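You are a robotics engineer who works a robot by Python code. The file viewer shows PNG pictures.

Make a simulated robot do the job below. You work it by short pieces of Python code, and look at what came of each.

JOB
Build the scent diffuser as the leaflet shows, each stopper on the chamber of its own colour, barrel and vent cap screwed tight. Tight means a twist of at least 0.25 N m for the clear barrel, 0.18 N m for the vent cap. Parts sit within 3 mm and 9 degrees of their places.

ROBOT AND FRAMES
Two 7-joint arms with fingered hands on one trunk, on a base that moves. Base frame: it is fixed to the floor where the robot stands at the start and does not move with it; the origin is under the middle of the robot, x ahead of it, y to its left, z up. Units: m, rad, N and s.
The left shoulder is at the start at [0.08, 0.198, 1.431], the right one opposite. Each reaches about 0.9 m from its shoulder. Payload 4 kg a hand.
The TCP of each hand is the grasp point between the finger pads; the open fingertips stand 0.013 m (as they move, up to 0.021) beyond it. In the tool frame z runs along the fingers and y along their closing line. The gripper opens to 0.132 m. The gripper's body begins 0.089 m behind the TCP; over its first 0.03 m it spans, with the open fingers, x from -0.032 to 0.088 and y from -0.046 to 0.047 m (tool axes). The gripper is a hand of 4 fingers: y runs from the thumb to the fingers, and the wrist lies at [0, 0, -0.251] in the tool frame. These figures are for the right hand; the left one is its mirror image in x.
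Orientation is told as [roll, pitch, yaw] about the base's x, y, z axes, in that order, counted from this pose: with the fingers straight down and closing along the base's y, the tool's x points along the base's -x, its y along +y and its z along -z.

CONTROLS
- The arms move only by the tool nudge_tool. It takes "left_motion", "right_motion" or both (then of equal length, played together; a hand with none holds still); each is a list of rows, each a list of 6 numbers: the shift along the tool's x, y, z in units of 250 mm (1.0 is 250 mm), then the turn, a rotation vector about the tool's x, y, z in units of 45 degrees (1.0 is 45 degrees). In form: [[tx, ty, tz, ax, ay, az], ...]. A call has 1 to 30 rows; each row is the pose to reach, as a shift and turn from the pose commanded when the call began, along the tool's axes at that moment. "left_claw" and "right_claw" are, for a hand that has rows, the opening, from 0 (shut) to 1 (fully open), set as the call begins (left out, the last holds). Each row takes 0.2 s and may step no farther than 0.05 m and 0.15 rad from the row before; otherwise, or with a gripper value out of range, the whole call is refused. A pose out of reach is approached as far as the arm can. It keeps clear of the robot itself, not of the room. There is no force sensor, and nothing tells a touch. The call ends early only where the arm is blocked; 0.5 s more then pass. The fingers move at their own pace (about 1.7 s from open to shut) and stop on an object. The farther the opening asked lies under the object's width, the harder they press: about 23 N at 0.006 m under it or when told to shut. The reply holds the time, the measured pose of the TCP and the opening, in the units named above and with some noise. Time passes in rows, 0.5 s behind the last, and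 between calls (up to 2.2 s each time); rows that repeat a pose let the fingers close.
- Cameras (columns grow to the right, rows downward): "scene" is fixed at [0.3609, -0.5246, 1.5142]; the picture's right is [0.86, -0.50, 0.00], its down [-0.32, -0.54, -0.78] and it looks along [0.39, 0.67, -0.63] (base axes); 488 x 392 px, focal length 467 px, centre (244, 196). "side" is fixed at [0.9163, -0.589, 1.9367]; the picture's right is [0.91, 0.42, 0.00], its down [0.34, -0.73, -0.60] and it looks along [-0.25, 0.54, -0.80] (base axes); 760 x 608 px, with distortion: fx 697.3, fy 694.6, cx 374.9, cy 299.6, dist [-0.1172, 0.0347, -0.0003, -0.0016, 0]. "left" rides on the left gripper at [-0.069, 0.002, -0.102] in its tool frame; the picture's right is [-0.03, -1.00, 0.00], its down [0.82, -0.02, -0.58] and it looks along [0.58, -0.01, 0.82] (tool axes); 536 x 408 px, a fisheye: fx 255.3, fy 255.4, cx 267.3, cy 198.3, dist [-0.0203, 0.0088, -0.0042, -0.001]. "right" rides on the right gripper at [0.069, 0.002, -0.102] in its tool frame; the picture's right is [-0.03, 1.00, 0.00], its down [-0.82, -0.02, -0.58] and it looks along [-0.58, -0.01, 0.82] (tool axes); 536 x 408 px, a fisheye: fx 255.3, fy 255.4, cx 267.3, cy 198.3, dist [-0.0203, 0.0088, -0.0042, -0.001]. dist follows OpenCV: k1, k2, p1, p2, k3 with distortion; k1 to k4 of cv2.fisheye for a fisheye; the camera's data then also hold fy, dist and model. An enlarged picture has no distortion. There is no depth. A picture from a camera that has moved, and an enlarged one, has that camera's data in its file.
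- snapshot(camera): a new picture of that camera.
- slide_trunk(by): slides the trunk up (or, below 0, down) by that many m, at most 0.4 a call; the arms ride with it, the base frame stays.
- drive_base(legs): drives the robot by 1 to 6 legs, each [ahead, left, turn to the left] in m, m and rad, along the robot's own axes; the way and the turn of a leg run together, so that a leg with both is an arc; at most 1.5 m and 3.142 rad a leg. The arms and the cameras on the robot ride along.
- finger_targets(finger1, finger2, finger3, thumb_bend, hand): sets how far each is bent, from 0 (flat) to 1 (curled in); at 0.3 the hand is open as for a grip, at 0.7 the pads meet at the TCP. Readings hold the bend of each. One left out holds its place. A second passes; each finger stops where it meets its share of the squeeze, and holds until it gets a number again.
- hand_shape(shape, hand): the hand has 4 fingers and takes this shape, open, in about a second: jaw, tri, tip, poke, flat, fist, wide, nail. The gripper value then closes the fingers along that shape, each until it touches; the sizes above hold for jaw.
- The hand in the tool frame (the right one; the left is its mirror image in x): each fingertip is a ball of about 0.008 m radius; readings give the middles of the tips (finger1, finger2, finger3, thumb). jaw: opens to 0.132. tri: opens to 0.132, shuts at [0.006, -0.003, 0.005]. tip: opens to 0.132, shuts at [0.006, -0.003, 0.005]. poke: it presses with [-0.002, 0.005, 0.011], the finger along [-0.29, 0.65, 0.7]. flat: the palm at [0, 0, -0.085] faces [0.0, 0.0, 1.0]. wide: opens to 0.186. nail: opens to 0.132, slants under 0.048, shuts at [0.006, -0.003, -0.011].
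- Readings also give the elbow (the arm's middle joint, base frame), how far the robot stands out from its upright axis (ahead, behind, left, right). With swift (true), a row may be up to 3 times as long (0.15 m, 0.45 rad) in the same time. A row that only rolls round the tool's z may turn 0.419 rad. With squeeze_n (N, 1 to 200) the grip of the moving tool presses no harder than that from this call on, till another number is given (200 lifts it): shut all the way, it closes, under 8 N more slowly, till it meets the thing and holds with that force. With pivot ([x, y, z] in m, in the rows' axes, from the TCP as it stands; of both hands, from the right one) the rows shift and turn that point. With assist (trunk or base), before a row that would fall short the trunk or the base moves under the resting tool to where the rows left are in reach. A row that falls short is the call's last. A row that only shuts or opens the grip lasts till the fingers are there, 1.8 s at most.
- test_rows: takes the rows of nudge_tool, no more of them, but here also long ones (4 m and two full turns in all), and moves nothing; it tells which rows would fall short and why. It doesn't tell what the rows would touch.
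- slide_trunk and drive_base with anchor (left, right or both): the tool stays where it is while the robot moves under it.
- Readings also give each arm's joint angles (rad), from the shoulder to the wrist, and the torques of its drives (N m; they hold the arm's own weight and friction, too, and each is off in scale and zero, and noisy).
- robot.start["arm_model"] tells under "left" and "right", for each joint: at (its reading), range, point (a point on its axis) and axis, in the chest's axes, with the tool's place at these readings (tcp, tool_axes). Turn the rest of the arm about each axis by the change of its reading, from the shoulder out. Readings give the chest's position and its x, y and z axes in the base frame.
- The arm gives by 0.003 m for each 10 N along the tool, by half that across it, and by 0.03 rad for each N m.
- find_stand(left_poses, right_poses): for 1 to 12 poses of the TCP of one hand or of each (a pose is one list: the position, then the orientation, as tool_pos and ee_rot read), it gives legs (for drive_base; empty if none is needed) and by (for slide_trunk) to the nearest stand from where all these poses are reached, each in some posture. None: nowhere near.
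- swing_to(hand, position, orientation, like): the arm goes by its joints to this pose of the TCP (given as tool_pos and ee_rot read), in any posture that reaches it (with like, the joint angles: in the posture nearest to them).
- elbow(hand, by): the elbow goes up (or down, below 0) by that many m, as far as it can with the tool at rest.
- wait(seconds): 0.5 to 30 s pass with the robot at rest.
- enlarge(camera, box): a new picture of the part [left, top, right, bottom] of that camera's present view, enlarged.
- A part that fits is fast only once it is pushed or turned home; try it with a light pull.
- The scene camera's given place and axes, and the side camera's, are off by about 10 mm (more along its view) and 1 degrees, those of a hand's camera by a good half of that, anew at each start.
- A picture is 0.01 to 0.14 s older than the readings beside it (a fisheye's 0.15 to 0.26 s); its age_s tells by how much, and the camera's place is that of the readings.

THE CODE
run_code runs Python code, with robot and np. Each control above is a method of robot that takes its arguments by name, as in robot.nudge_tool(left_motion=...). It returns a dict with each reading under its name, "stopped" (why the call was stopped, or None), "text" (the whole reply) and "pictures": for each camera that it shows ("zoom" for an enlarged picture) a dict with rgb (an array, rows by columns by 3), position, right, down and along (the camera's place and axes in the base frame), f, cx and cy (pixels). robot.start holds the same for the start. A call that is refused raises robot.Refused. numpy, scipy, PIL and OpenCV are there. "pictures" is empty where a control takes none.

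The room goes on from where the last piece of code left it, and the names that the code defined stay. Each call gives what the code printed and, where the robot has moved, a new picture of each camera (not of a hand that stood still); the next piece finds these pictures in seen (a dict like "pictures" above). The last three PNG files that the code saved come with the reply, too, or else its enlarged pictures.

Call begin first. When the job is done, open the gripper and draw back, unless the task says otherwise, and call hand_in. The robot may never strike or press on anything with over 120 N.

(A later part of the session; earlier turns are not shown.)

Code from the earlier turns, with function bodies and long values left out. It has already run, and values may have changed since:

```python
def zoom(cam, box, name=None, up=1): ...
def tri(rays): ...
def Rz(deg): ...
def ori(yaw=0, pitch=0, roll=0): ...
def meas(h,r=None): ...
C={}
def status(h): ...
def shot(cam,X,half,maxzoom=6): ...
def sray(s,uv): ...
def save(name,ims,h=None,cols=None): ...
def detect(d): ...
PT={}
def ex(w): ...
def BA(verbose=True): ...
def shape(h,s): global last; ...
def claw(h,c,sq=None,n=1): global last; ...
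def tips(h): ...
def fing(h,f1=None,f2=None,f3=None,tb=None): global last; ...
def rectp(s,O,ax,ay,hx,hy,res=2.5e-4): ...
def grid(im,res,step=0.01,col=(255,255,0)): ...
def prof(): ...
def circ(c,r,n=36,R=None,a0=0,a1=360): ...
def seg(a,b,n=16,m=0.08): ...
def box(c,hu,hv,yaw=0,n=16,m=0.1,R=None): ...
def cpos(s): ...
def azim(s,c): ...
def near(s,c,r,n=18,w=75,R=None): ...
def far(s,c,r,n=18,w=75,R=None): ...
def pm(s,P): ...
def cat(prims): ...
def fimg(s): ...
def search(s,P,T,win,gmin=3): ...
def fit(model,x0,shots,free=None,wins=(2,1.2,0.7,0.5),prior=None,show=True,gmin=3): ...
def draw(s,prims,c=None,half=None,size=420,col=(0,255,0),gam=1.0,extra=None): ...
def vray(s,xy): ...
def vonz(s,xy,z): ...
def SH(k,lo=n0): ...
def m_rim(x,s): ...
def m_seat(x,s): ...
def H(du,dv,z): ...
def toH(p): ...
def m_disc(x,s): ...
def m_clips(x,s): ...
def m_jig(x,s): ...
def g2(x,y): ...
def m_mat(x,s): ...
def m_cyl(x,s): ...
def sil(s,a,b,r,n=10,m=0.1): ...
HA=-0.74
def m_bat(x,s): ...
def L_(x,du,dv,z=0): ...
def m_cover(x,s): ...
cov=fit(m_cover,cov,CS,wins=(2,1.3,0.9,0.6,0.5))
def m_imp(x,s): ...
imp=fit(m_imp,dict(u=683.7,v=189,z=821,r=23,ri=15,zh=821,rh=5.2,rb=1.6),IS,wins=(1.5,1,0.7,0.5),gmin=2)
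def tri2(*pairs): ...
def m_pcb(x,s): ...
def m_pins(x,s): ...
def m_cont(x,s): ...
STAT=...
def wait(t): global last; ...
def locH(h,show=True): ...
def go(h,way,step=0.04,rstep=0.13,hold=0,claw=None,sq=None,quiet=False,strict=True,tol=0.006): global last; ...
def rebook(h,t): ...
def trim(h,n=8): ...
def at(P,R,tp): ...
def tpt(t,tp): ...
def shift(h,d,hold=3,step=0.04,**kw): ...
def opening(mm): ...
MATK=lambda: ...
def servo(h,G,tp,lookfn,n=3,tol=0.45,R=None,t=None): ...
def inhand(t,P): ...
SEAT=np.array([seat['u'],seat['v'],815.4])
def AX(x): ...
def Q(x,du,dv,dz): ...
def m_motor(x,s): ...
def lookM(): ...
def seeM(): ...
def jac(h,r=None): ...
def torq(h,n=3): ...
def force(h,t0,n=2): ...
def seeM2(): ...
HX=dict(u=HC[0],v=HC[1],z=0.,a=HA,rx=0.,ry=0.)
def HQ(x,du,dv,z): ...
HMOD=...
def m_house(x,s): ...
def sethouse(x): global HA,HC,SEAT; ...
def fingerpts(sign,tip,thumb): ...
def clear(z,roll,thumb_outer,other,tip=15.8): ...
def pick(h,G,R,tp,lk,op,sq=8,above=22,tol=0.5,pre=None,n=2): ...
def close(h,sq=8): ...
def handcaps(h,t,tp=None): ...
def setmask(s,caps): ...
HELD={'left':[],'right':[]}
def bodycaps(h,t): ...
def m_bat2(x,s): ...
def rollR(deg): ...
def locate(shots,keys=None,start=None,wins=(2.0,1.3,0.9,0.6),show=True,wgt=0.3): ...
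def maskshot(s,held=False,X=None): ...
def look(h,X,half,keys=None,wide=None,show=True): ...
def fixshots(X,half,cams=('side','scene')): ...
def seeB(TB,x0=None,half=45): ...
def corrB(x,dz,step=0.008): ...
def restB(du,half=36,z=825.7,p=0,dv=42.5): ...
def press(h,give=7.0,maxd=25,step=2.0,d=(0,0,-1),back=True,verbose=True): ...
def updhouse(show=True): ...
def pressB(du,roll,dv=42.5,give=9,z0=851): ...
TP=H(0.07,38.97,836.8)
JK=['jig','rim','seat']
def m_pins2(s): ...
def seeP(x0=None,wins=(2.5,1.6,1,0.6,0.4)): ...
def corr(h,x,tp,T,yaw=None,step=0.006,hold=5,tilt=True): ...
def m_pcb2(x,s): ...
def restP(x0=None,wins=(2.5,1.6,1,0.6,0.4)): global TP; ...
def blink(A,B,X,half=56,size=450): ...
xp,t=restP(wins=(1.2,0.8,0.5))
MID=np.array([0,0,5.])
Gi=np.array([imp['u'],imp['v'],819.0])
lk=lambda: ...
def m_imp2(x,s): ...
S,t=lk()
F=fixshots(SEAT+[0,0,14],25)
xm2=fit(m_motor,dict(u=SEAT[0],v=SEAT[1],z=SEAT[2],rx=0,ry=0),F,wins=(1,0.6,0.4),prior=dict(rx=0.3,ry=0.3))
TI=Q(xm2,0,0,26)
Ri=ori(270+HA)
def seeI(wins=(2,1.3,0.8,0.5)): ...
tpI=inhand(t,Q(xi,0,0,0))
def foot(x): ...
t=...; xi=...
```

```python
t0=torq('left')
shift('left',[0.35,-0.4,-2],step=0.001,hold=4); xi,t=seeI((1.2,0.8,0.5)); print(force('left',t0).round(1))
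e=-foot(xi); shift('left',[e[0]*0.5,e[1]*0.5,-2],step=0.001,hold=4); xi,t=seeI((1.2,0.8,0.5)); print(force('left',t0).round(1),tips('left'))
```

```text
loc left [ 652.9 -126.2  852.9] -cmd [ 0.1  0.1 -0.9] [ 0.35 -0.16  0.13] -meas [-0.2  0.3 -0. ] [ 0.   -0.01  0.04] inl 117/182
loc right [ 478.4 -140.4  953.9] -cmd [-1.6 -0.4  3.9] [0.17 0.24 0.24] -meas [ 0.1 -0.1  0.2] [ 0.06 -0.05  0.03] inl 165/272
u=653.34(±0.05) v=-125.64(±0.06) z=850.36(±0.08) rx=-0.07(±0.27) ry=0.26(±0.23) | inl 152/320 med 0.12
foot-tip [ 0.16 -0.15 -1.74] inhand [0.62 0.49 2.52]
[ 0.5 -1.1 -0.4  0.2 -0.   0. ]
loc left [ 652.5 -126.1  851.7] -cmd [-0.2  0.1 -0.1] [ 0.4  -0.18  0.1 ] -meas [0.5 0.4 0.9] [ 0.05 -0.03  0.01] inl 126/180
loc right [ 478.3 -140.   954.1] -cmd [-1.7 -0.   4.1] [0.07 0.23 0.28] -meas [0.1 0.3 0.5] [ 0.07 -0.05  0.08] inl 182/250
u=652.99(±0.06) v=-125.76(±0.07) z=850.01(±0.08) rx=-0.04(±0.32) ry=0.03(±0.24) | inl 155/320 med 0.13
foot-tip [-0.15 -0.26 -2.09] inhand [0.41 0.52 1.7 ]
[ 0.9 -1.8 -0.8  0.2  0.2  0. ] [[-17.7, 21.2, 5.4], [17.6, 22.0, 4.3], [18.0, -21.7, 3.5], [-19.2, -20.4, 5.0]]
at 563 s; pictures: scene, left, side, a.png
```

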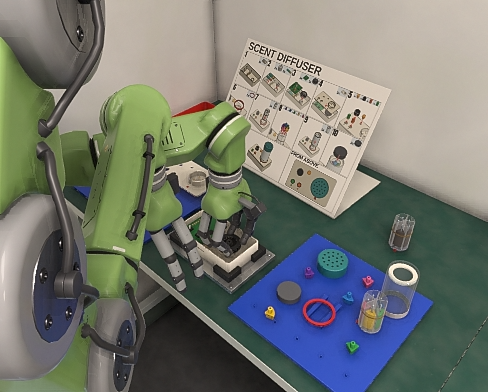

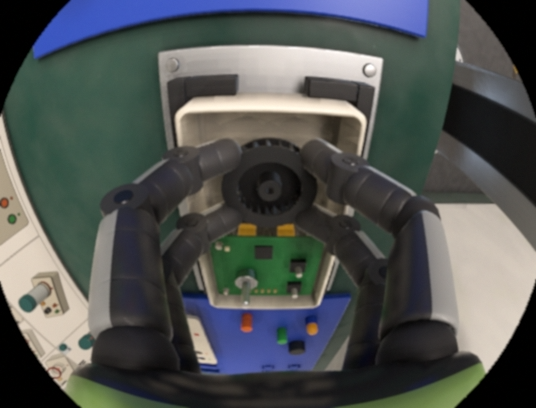

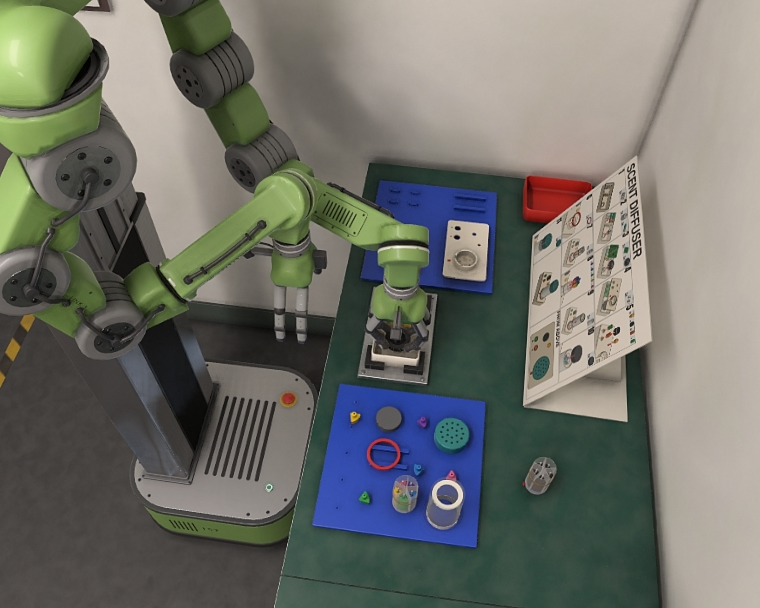

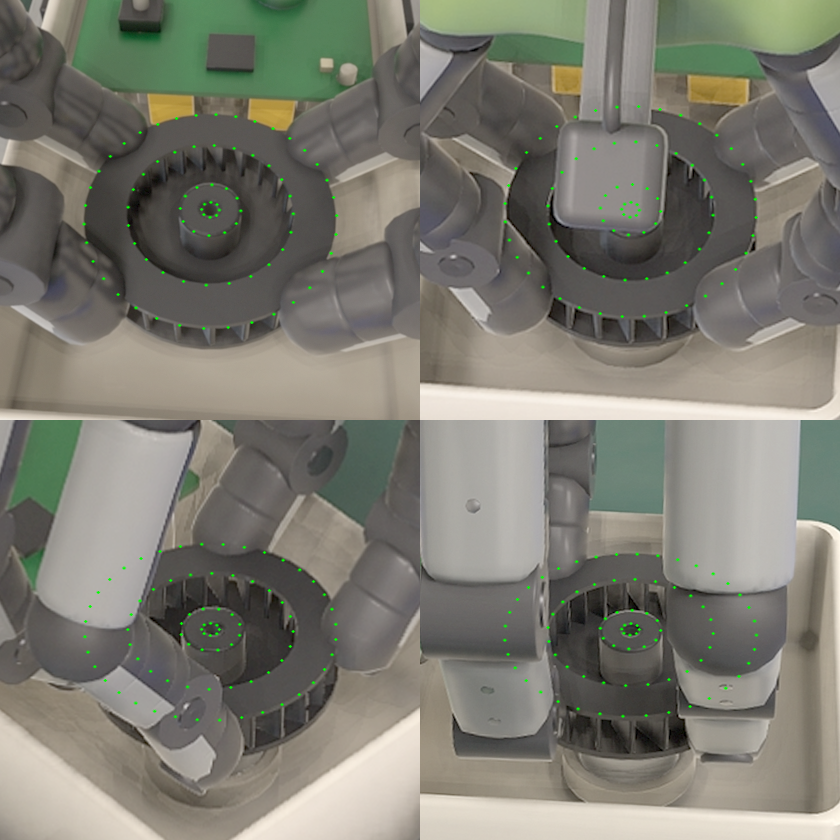

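```python
for i in range(3):
    shift('left',[0,0,-2.2],step=0.001,hold=4,tol=0.02); xi,t=seeI((1.5,0.8,0.5)); print(force('left',t0).round(1),tips('left'))
    tpI=inhand(t,Q(xi,0,0,0))
```

```text
loc left [ 653.  -126.3  849.2] -cmd [ 0.3 -0.1 -0.4] [ 0.35 -0.15  0.07] -meas [0.1 0.5 0.4] [ 0.   -0.01 -0.02] inl 107/182
loc right [ 478.3 -139.9  953.6] -cmd [-1.7  0.1  3.6] [0.08 0.29 0.32] -meas [-0.   0.5 -0.1] [-0.03  0.    0.12] inl 114/240
u=653.22(±0.06) v=-125.31(±0.08) z=845.69(±0.09) rx=1.06(±0.38) ry=-0.23(±0.29) | inl 143/320 med 0.15
foot-tip [ 0.13  0.39 -6.41] inhand [1.09 0.27 3.44]
[ 0.4 -0.5 -0.1  0.1  0.1  0. ] [[-17.8, 20.9, 3.5], [17.6, 22.0, 4.3], [18.0, -21.7, 3.5], [-19.2, -20.4, 5.0]]
loc left [ 652.8 -126.1  847.1] -cmd [ 0.2  0.1 -0.4] [ 0.28 -0.13  0.13] -meas [-0.5 -0.4 -0.3] [-0.06  0.01  0.04] inl 103/178
loc right [ 478.7 -139.9  953.6] -cmd [-1.3  0.1  3.6] [0.07 0.28 0.3 ] -meas [ 0.4  0.5 -0.1] [-0.05 -0.01  0.1 ] inl 105/251
u=653.06(±0.06) v=-125.29(±0.09) z=843.56(±0.10) rx=1.84(±0.33) ry=0.59(±0.33) | inl 152/320 med 0.15
foot-tip [-0.18  0.55 -8.54] inhand [0.93 0.24 3.47]
[ 0.3  0.2 -0.3 -0.   0.1  0. ] [[-17.8, 20.9, 3.5], [17.6, 22.0, 4.3], [18.0, -21.7, 3.5], [-19.2, -20.4, 5.0]]
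loc left [ 652.3 -128.6  845.9] -cmd [-0.3 -2.4  0.7] [ 0.42 -0.14  0.13] -meas [-0.3 -1.1 -0.3] [0.08 0.01 0.04] inl 90/195
loc right [ 478.4 -139.9  954.1] -cmd [-1.6  0.1  4.1] [0.12 0.24 0.32] -meas [0.1 0.5 0.4] [ 0.   -0.05  0.12] inl 121/246
u=652.60(±0.05) v=-126.89(±0.09) z=842.45(±0.12) rx=-0.77(±0.23) ry=-0.32(±0.33) | inl 136/320 med 0.14
foot-tip [-0.47 -1.53 -9.65] inhand [1.81 0.27 3.37]
[-0.1 -0.1  0.2  0.   0.  -0. ] [[-17.8, 20.9, 3.5], [17.6, 22.0, 4.3], [18.0, -21.7, 3.5], [-19.2, -20.4, 5.0]]
at 570 s; pictures: scene, left, side, a.png
```

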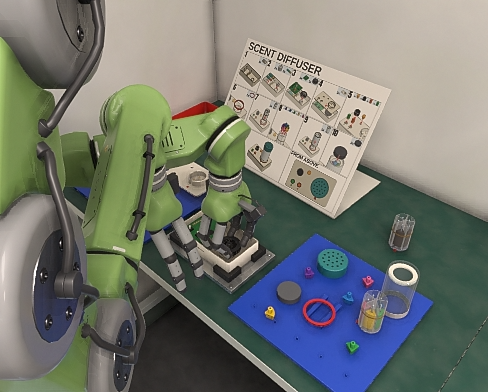

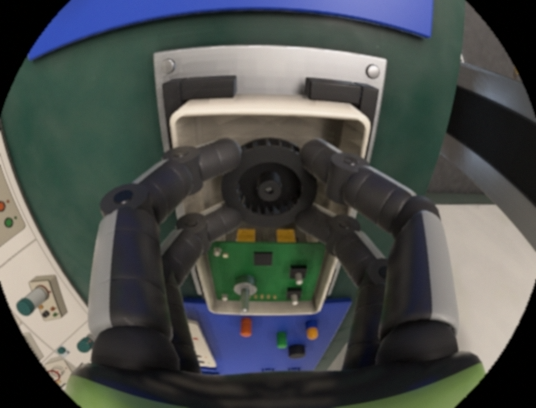

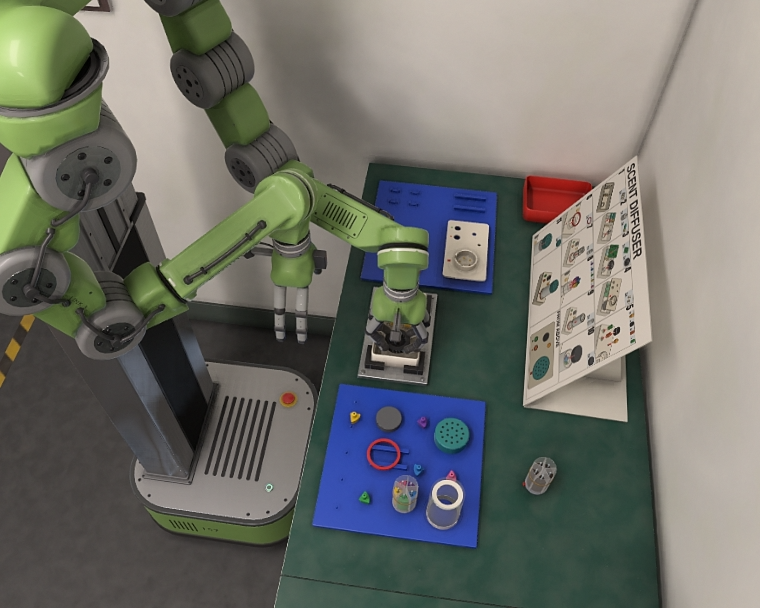

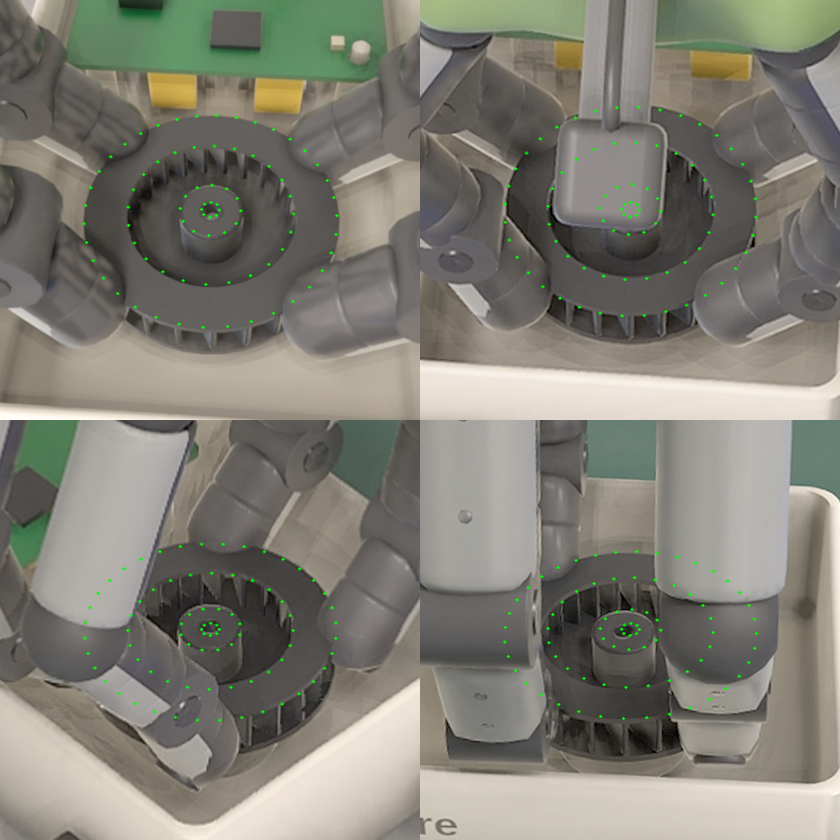

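```python
claw('left',opening(36)); print(tips('left'),status('left'))
shift('left',[0,0,3],step=0.001,hold=1); claw('left',opening(41)); shift('left',[0,0,25],step=0.004,hold=3); HELD['left']=[]
def restI(z=841.5):
    P=SEAT*[1,1,0]+[0,0,z]; S,t=look('left',P,32,JK,[(H(0,-20,830),85)]); F=fixshots(P,30); F.append(look('right',P,35,JK,[(H(0,0,830),100)])[0][0])
    x=fit(m_imp2,dict(u=P[0],v=P[1],z=P[2],rx=0,ry=0),[S[0]]+F,wins=(2,1.3,0.8,0.5),gmin=2); print('imp in housing',toH(Q(x,0,0,0)).round(2))
    return x,t,[draw(s,m_imp2(x,s),P,36,380,gam=0.6) for s in [S[0]]+F]
xi,t,im1=restI()
claw('left',0,sq=15); P=Q(xi,0,0,8.6+3); e=P-tpt(t,MID); shift('left',[e[0],e[1],0],hold=1); shift('left',[0,0,e[2]],step=0.005)
g=press('left',give=11,maxd=20,back=False); shift('left',[0,0,g+30],step=0.004,hold=3,tol=0.03); claw('left',opening(60))
updhouse(); xi,t,im2=restI(xi['z'])
save('a.png',im1+im2,cols=4)
```

```text
[[-18.1, 25.0, 4.8], [17.7, 24.5, 4.7], [18.2, -23.0, 4.6], [-18.6, -24.2, 5.1]] left pos [ 652.6 -127.4  846.5] dpos [-0.1 -1.2  1.3] drot(deg) [ 0.35 -0.14  0.09] w 34.1
loc left [ 652.  -125.7  874.2] -cmd [-0.7  0.5  1. ] [ 0.37 -0.16  0.12] -meas [0.4 0.9 0.2] [ 0.03 -0.02  0.03] inl 112/196
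loc right [ 478.3 -139.9  953.6] -cmd [-1.7  0.1  3.6] [0.08 0.28 0.32] -meas [-0.   0.5 -0.1] [-0.04 -0.    0.12] inl 128/277
u=652.71(±0.05) v=-125.89(±0.07) z=840.52(±0.10) rx=1.96(±0.40) ry=0.27(±0.35) | inl 187/320 med 0.15
imp in housing [ -0.18 -35.94 840.52]
press cmd:moved/force 2:-1.6/3N 4:0.9/6N 6:1.1/9N 8:1.2/15N 10:1.4/18N 12:1.5/24N 14:1.6/26N | give 12.4 left pos [ 653.9 -127.6  854. ] dpos [ 0.4 -0.9 11.8] drot(deg) [ 0.46 -0.49  0.09] w 0.0 [[-17.9, 6.3, 5.2], [18.5, 4.9, 3.3], [18.4, -5.9, 4.0], [-18.0, -3.3, 5.0]]
u=653.88(±0.19) v=-89.55(±0.17) z=-0.65(±0.20) a=-1.05(±0.12) rx=-0.95(±0.05) ry=-0.27(±0.13) | inl 94/232 med 0.06
loc left [ 653.4 -128.9  883.2] -cmd [-0.  -2.2 -1.3] [ 0.35 -0.22  0.08] -meas [-0.  -0.6  0.1] [ 0.01 -0.02  0.05] inl 89/196
loc right [ 478.9 -139.2  953.6] -cmd [-1.1  0.8  3.6] [0.03 0.28 0.26] -meas [0.  0.5 0.2] [-0.03 -0.01  0.11] inl 129/302
u=653.28(±0.05) v=-126.75(±0.09) z=843.43(±0.11) rx=1.30(±0.30) ry=-0.70(±0.32) | inl 161/320 med 0.16
imp in housing [  0.08 -37.21 843.43]
at 591 s; pictures: scene, left, side, a.png
```

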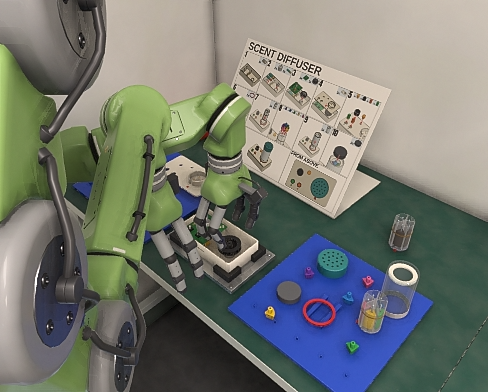

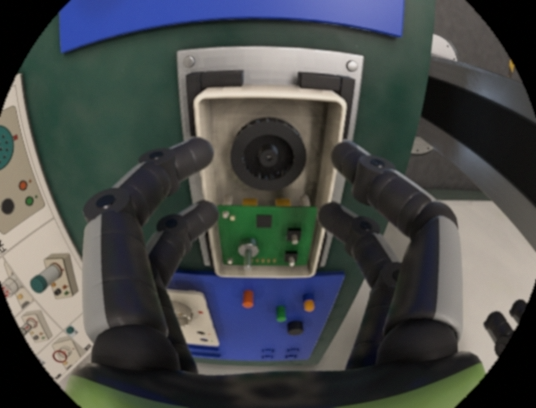

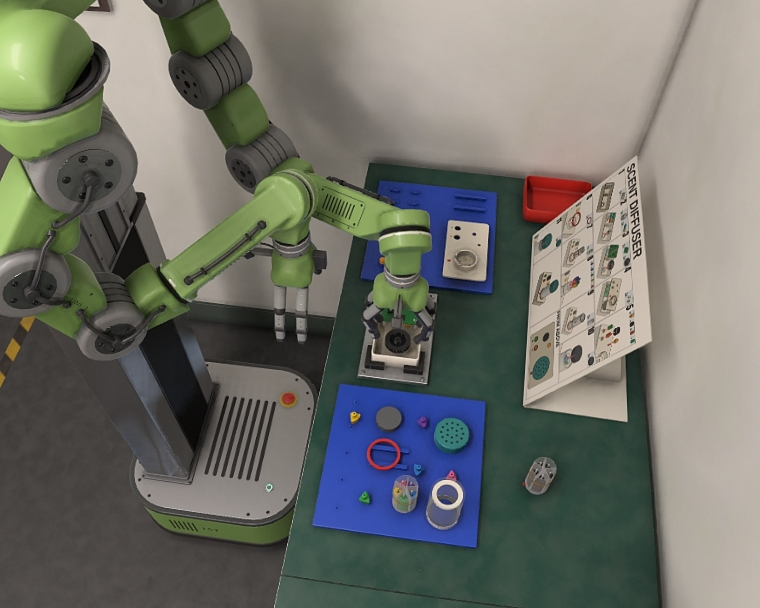

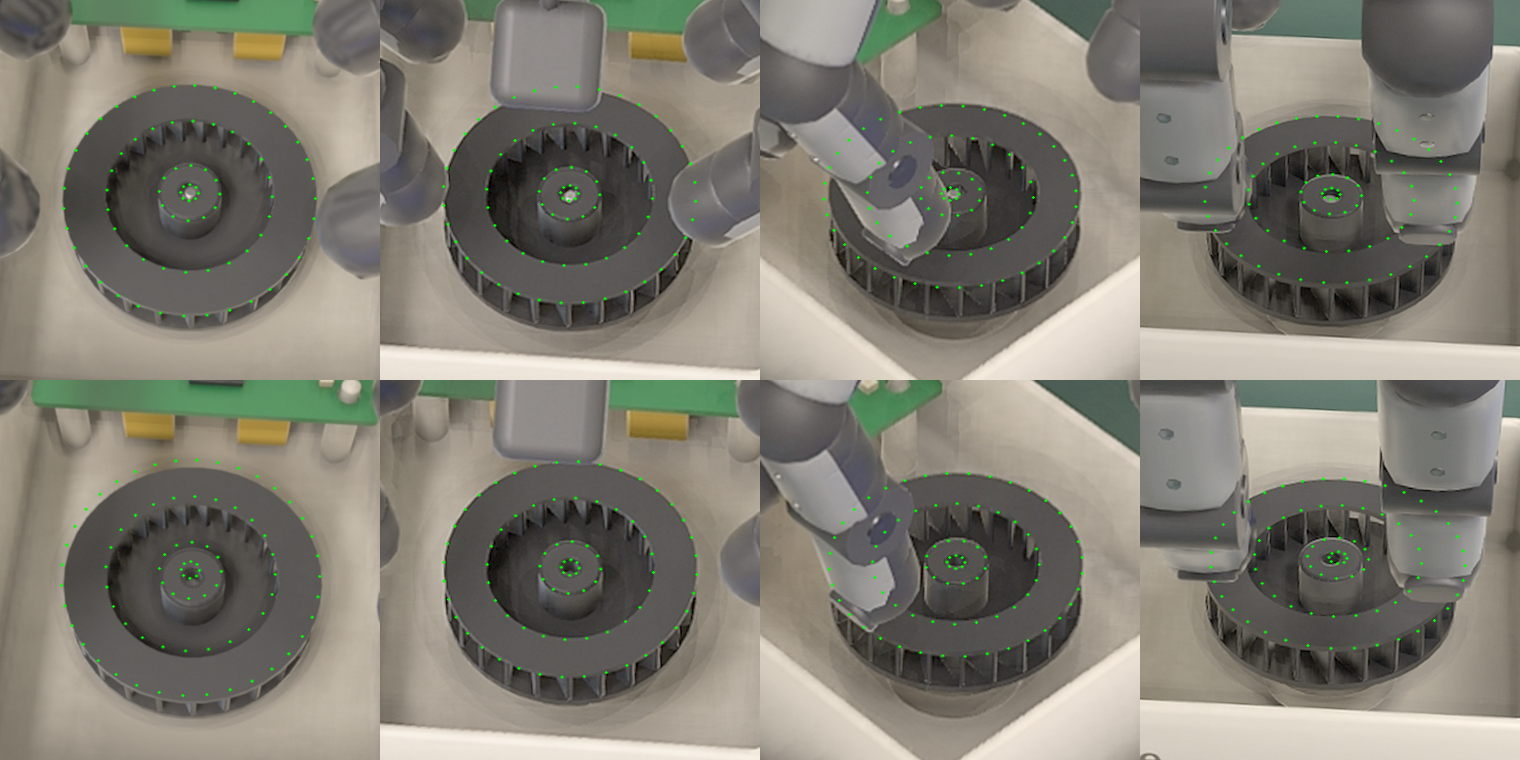

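```python
go('left',[([0.70,0.05,0.96],ori(270)),([0.77,0.12,0.93],ori(270))],claw=opening(102),quiet=True)
HMOD.pop('seat'); STAT.pop('seat'); JK=['jig','rim']
HX.update(u=653.3,v=-90.0,a=-0.72)
def updhouse(show=True):
    S=fixshots(H(0,0,830),85)
    for s in S: maskshot(s,True)
    x=fit(m_house,HX,S,free=['u','v','a'],wins=(1.5,1,0.7,0.5),show=show,prior=dict(a=0.3)); sethouse(x); return S
S=updhouse(); x=fit(m_house,HX,S,wins=(1,0.7,0.5))
F=fixshots(SEAT+[0,0,27],30); xi=fit(m_imp2,dict(u=SEAT[0],v=SEAT[1],z=843,rx=0,ry=0),F,wins=(2,1.3,0.8,0.5),gmin=2); print('imp',toH(Q(xi,0,0,0)))
F2=fixshots(TP,48); xp=fit(m_pcb2,xp,F2,wins=(1.5,1,0.6)); print('pcb',toH(Q(xp,0,0,0)))
im=[draw(s,m_house(HX,s)+m_imp2(xi,s)+m_pcb2(xp,s),H(0,0,835),92,480) for s in S]
Gc=L_(cov,0,-6,-1.4); Rc=ori(270+cov['a'])
lk=lambda:look('left',Gc,60,MATK(),[(Gc+[-60,-20,-10],90)],show=False)
t=pick('left',Gc,Rc,MID,lk,102,above=25,tol=0.6)
close('left',sq=12)
def m_cov2(x,s):
    R=AX(x); cp=R.T@(cpos(s)-Q(x,0,0,0)); c=Q(x,-0.05,-35.94,13)
    top=box(Q(x,0,0,0),44.05,77.97,n=18,R=R); vis=[cp[1]<-78,cp[0]>44,cp[1]>78,cp[0]<-44]
    P=[a for a,v in zip(top,vis) if not v]+[circ(c,20.31,24,R,195,525),far(s,c,23.39,12,70,R)]
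    return P+[circ(Q(x,-22.28,dv,0),6.43,12,R) for dv in(56.59,30.73)]+[circ(Q(x,13.55,44.59,0),4.17,10,R),circ(Q(x,25.53,15.78,0),2.93,8,R)]+[circ(Q(x,-34.9,dv,0),1.9,8,R) for dv in(56.8,30.9)]+box(Q(x,-34.0,-35.9,0),2.9,2.9,n=3,R=R,m=0.2)
S,t=lk(); xc=fit(m_cov2,dict(u=cov['u'],v=cov['v'],z=cov['z'],a=cov['a'],rx=0,ry=0),[S[0]]+fixshots(Gc,80,['side']),free=['u','v','a'],wins=(2,1.3,0.8,0.5))
tpC=inhand(t,Q(xc,0,0,0)); print(tpC, [ (n,(Rz(cov['a']).T@(PT[n]*1000-L_(cov,0,0,0))).round(2)) for n in('gdot','odot','redsq')])
save('a.png',im+[draw(S[0],m_cov2(xc,S[0]),Gc,75,480)])
```

```text
u=653.35(±0.04) v=-90.85(±0.06) a=-0.74(±0.05) | inl 150/192 med 0.07
u=653.28(±0.06) v=-90.92(±0.07) z=0.09(±0.08) a=-0.70(±0.05) rx=0.14(±0.04) ry=0.09(±0.08) | inl 150/192 med 0.03
u=653.29(±0.06) v=-126.99(±0.09) z=844.05(±0.14) rx=0.50(±0.29) ry=0.00(±0.31) | inl 115/160 med 0.13
imp [  0.4015 -36.1295 844.047 ]
a=-1.13(±0.12) rx=-0.30(±0.09) ry=-0.06(±0.22) u=654.09(±0.04) v=-51.08(±0.12) z=836.62(±0.16) | inl 121/152 med 0.04
pcb [  0.2265  39.7836 836.6187]
 above err [ 3.08 -0.57 -0.11] rot [ 0.1  -0.15  0.16]
 err [-2.35  1.03 -1.04]
 err [0.5  0.55 0.07]
closed 0.0817 [[-18.1, 48.6, 5.2], [17.9, 49.4, 5.5], [17.6, -50.2, 5.0], [-18.0, -50.8, 4.8]]
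u=770.14(±0.04) v=127.82(±0.04) a=-0.84(±0.05) | inl 200/320 med 0.13
[ 6.6885 -0.3322  3.0267] [('gdot', array([-34.99,  56.8 ,   0.18])), ('odot', array([-34.98,  30.89,   0.15])), ('redsq', array([-33.96, -35.91,   0.07]))]
at 602 s; pictures: scene, left, side, a.png
```

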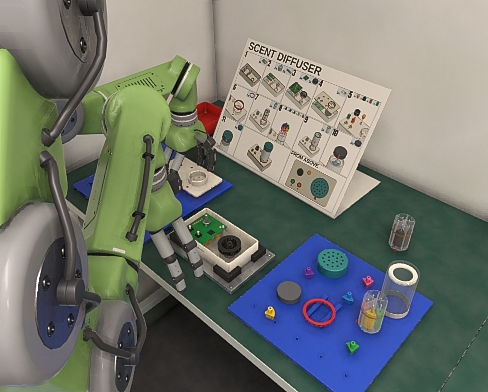

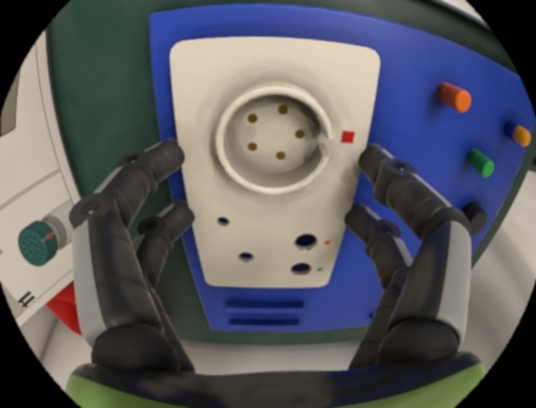

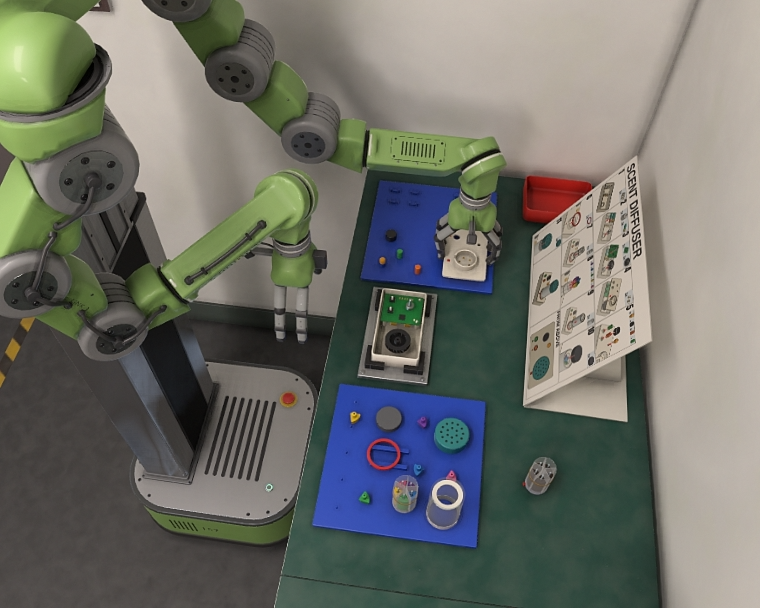

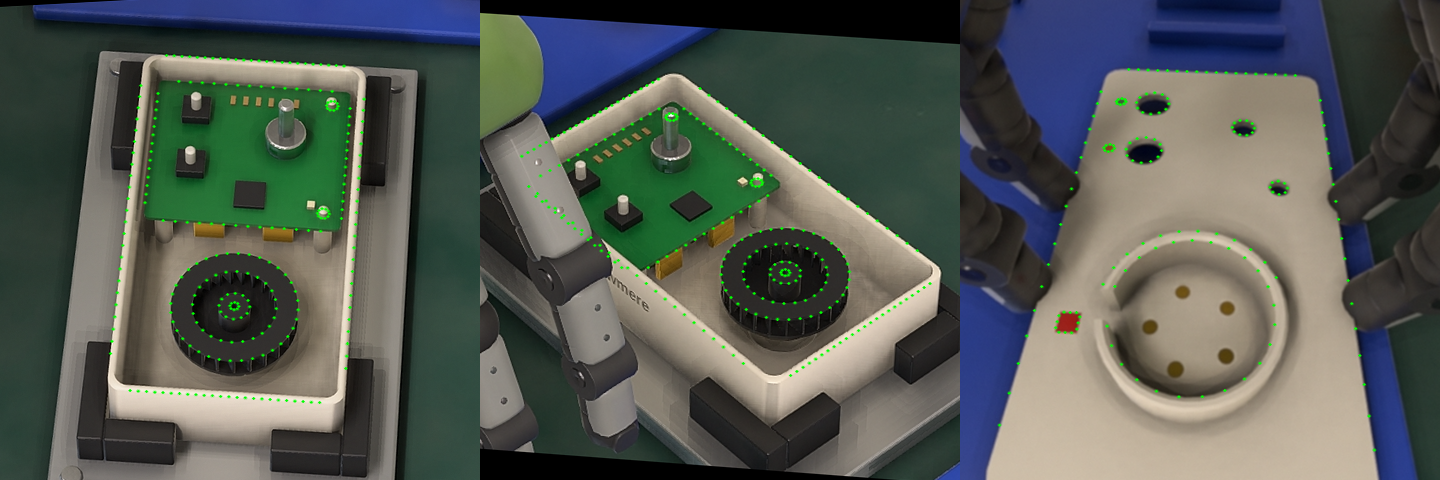

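```python
go('right',[([0.55,-0.14,1.02],ori(0)),([0.74,-0.13,1.02],ori(0,-35))],hold=3)
# leaflet plane from its corners
Ls=shot('scene',[0.96,-0.04,0.93],0.25); Lr=maskshot(shot('right',[0.97,-0.05,0.97],0.14)); Lr.tool=list(meas('right'))
save('a.png',[Lr.rgb[::-1,::-1]],h=800)
```

```text
right pos [ 739.7 -129.4 1022.8] dpos [-0.3  0.6  2.8] drot(deg) [-0.09  0.34 -0.2 ] w 131.3
at 604 s; pictures: scene, right, side, a.png
```

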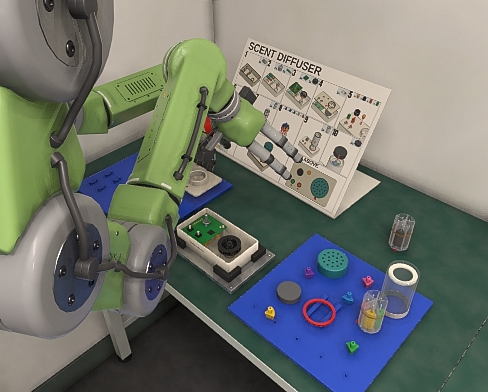

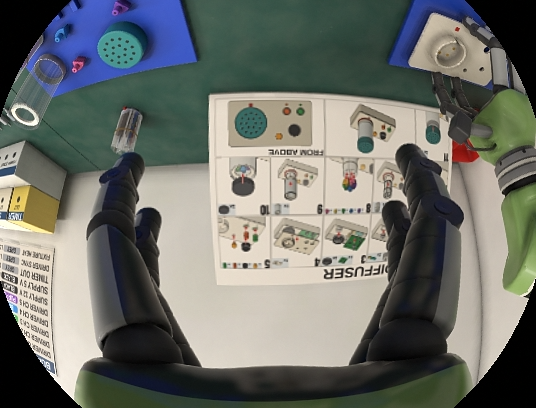

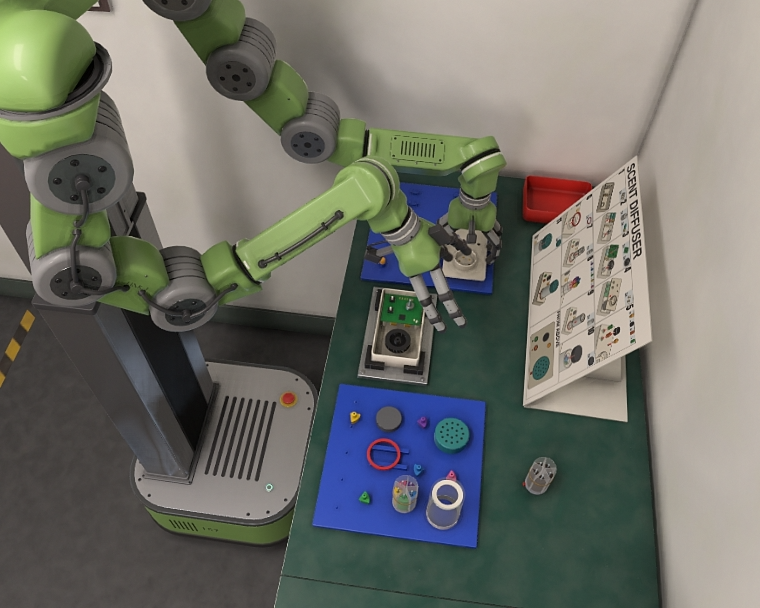

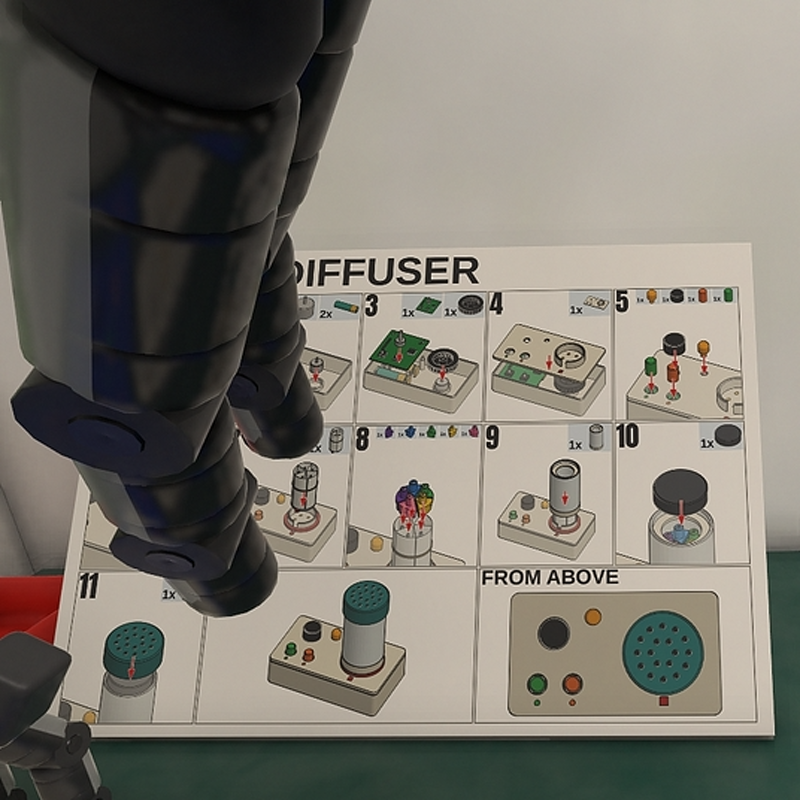

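```python
def leafshot(px,py,half=0.042):
    k=Lr.rgb.shape[0]/800; uv=(Lr.rgb.shape[1]-1-px*k,Lr.rgb.shape[0]-1-py*k); o,d=sray(Lr,uv)
    s=shot('right',o+d*0.33,half); return s
L4=leafshot(552,368); L3=leafshot(422,368)
save('a.png',[L3.rgb[::-1,::-1],L4.rgb[::-1,::-1]],h=804); print(L4.rgb.shape)
```

```text
(536, 536, 3)
at 604 s; pictures: a.png
```

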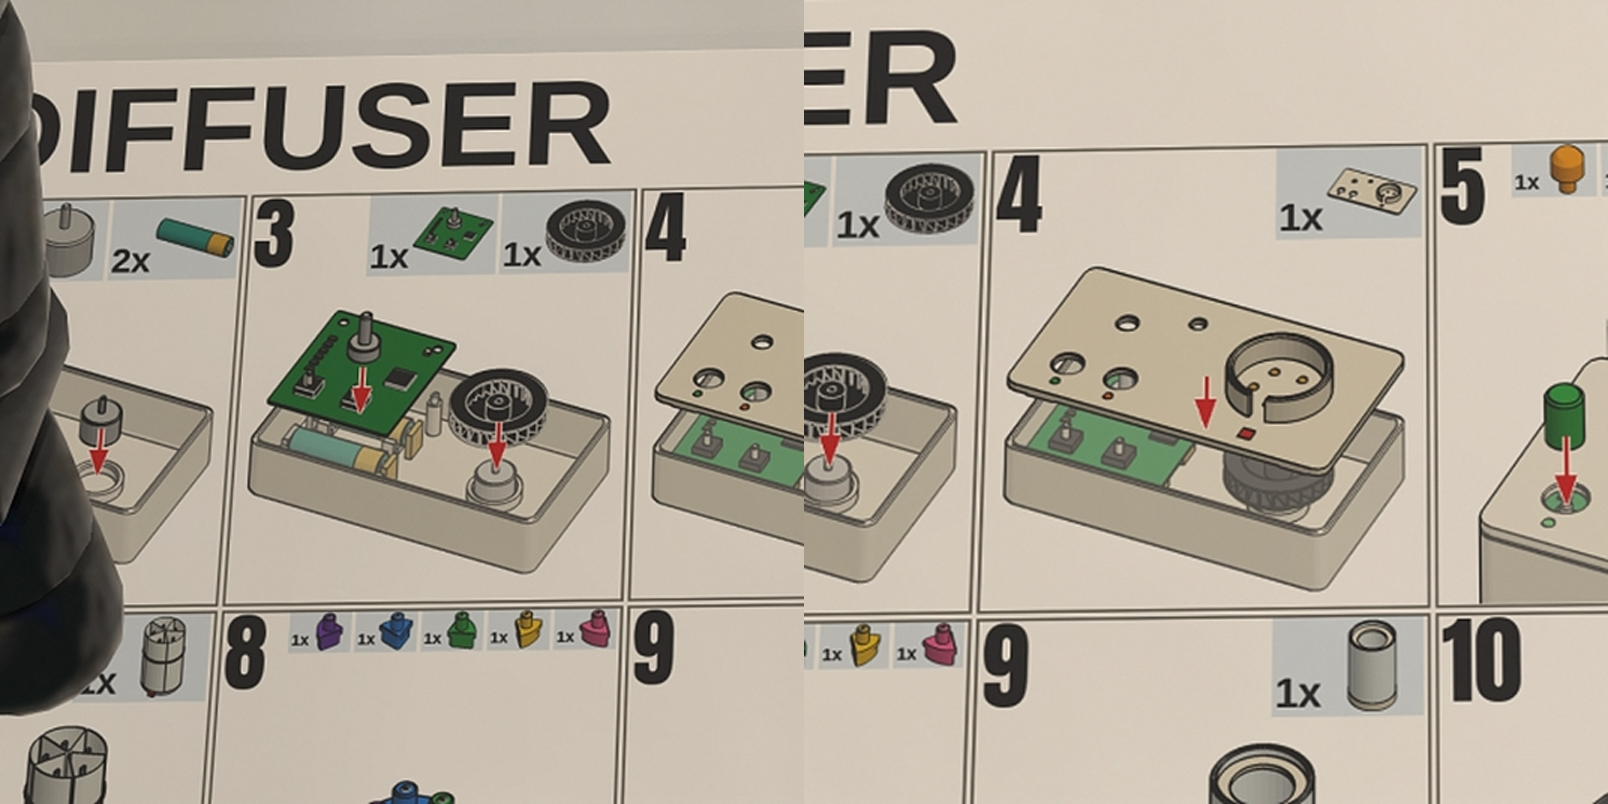

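```python
PI=SEAT*[1,1,0]+[0,0,844]; R=ori(HA)
go('right',[([0.68,-0.13,1.0],ori(0)),at(PI+[0,0,40],R,MID)],claw=0,sq=15,hold=4,quiet=True)
go('right',[at(PI+[0,0,14],R,MID)],hold=4,step=0.01,quiet=True)
lkr=lambda:look('right',PI,34,JK,[(H(0,-20,830),85)],show=False)
t=servo('right',PI+[0,0,11],MID,lkr,n=2)
def impz(z0):
    F=fixshots(PI,30); x=fit(m_imp2,dict(u=xi['u'],v=xi['v'],z=z0,rx=0,ry=0),F,free=['z'],wins=(1.5,0.9,0.5),gmin=2,show=False); return x,F
t0=torq('right'); z=844; ims=[]
for i in range(12):
    shift('right',[0,0,-1.2],step=0.001,hold=3,tol=0.03); S,t=lkr(); x,F=impz(min(844,t[0][2]*1000-12.5)); z=x['z']
    print(i,'cmd %.1f tcp %.1f imp %.2f F %.1f'%(C['right'][0][2]*1000,t[0][2]*1000,z,force('right',t0,1)[2]))
    if i%3==2: ims.append(draw(F[1],m_imp2(x,F[1]),PI,34,380,gam=0.6))
save('a.png',ims)
```

```text
err [ 1.37  0.32 -4.67]
 err [-0.15 -0.84 -0.71]
 err [ 0.57 -0.1   0.11]
0 cmd 856.4 tcp 858.8 imp 844.28 F 0.1
1 cmd 855.2 tcp 858.0 imp 844.20 F -0.3
2 cmd 854.0 tcp 857.2 imp 844.11 F -4.9
3 cmd 852.8 tcp 857.6 imp 844.11 F -6.1
4 cmd 851.6 tcp 856.1 imp 844.17 F -8.2
5 cmd 850.4 tcp 855.9 imp 844.49 F -12.2
6 cmd 849.2 tcp 856.2 imp 844.64 F -14.0
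7 cmd 848.0 tcp 856.7 imp 844.83 F -17.6
8 cmd 846.8 tcp 856.6 imp 844.53 F -19.2
9 cmd 845.6 tcp 856.5 imp 844.60 F -23.4
10 cmd 844.4 tcp 856.4 imp 844.68 F -23.5
11 cmd 843.2 tcp 856.6 imp 844.86 F -25.9
at 626 s; pictures: scene, right, side, a.png
```

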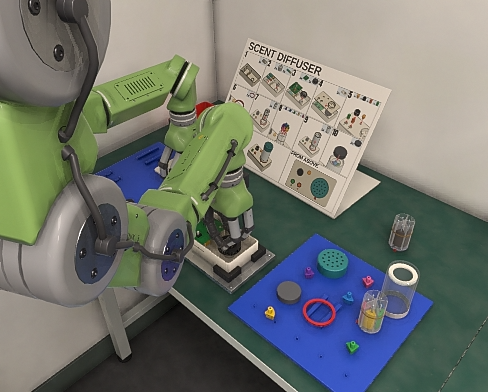

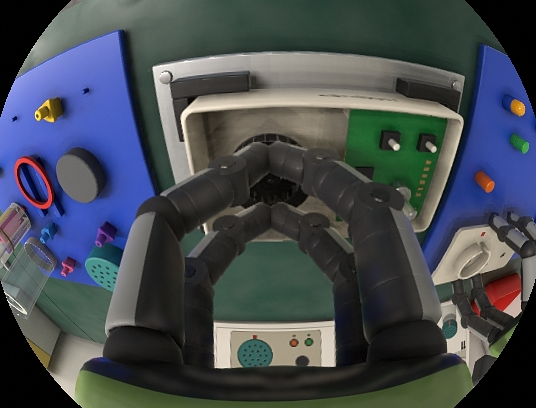

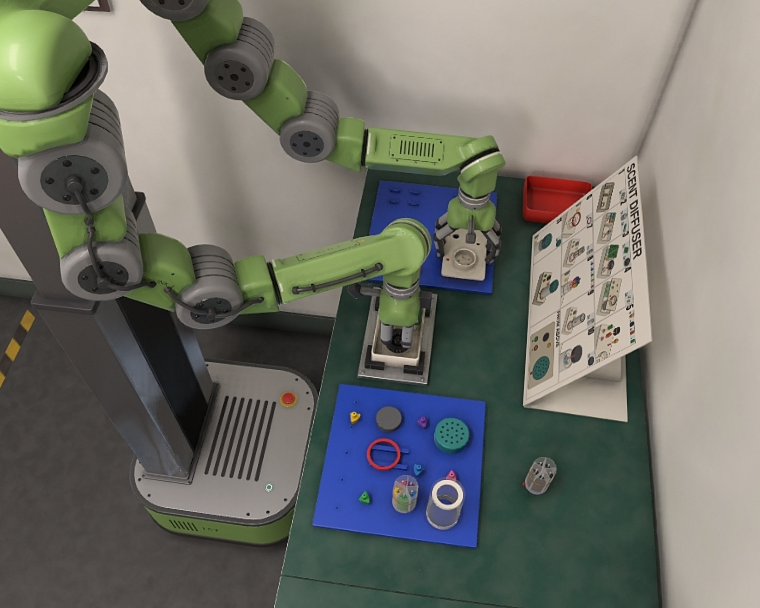

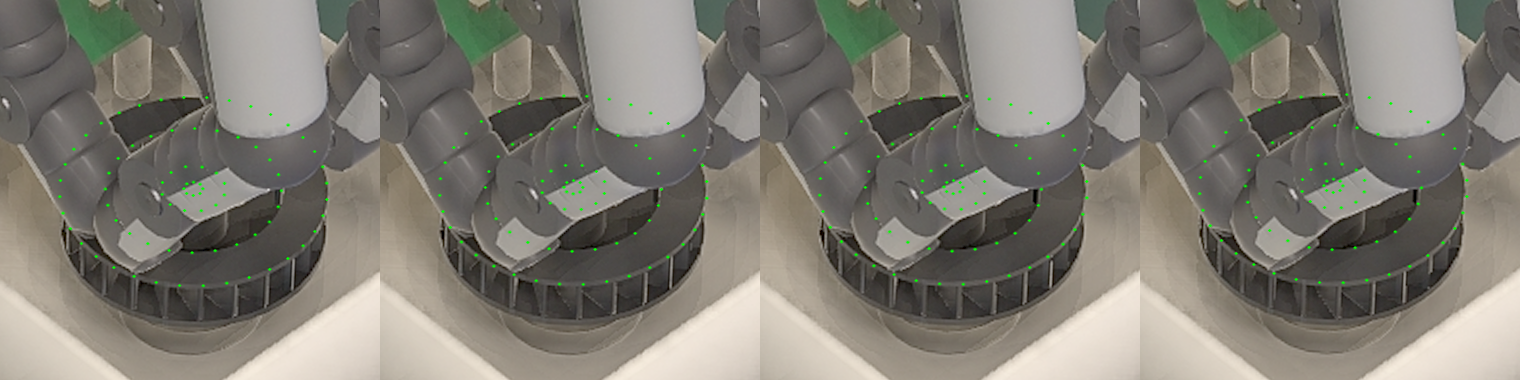

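```python
for i in range(2):
    shift('right',[0,0,-2.8],step=0.001,hold=3,tol=0.03); S,t=lkr(); x,F=impz(844)
    print(i,'cmd %.1f tcp %.1f imp %.2f F %.1f'%(C['right'][0][2]*1000,t[0][2]*1000,x['z'],force('right',t0,1)[2]))
shift('right',[0,0,25],step=0.003,hold=0,tol=0.03); shift('right',[0,0,60],claw=1)
k=Lr.rgb.shape[0]/800
Pl=tri([sray(Lr,(Lr.rgb.shape[1]-1-px*k,Lr.rgb.shape[0]-1-py*k)) for px,py in [(633,290)]]+[])[0] if False else None
go('right',[([0.74,-0.13,1.02],ori(0,-25)),([0.85,-0.10,1.03],ori(0,-25))],hold=3)
r=robot.snapshot(camera='right'); save('a.png',r['pictures']['right']['rgb'])
```

```text
0 cmd 840.4 tcp 856.4 imp 845.11 F -33.7
1 cmd 837.6 tcp 856.3 imp 845.09 F -37.9
right pos [ 849.7  -99.6 1030.8] dpos [-0.3  0.4  0.8] drot(deg) [ 0.1  -0.04  0.02] w 130.8
at 635 s; pictures: scene, right, side, a.png
```

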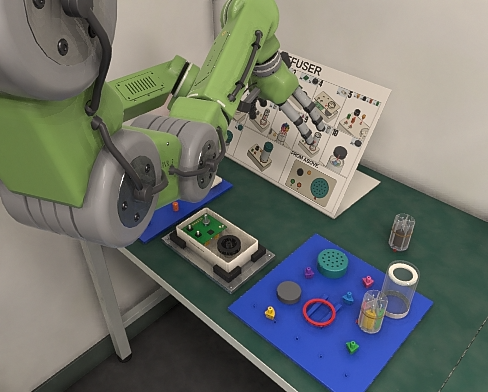

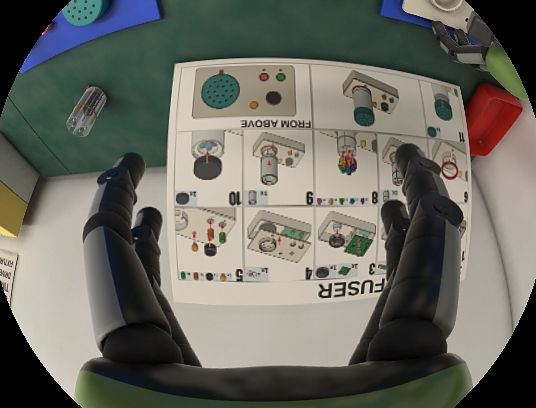

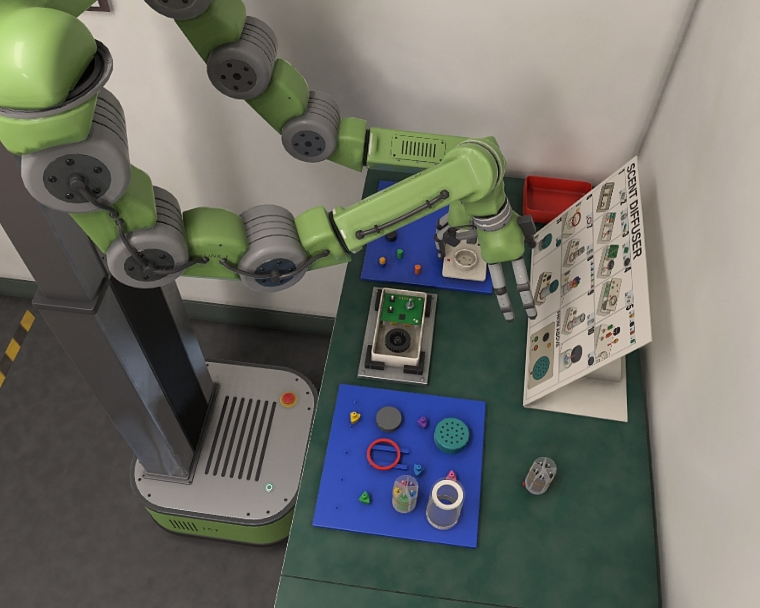

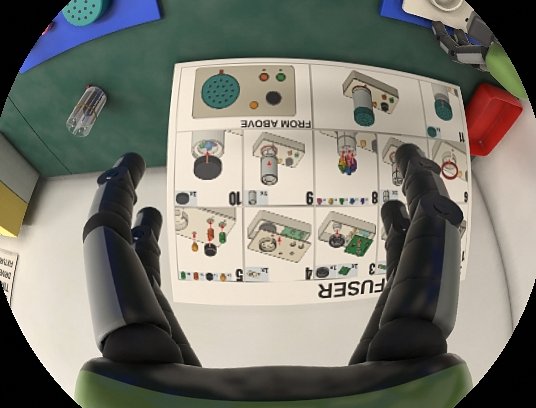

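```python
z4=zoom('right',[240,202,316,270]); P4=np.ascontiguousarray(z4['rgb'][::-1,::-1])
save('a.png',[P4],h=1072)
z8=zoom('right',[310,130,384,204]); z9=zoom('right',[240,130,314,204]); z10=zoom('right',[172,130,246,204]); zf=zoom('right',[325,60,400,132])
save('b.png',[np.ascontiguousarray(z['rgb'][::-1,::-1]) for z in (z8,z9,z10,zf)],h=536,cols=2)
```

```text
at 635 s; pictures: a.png, b.png
```

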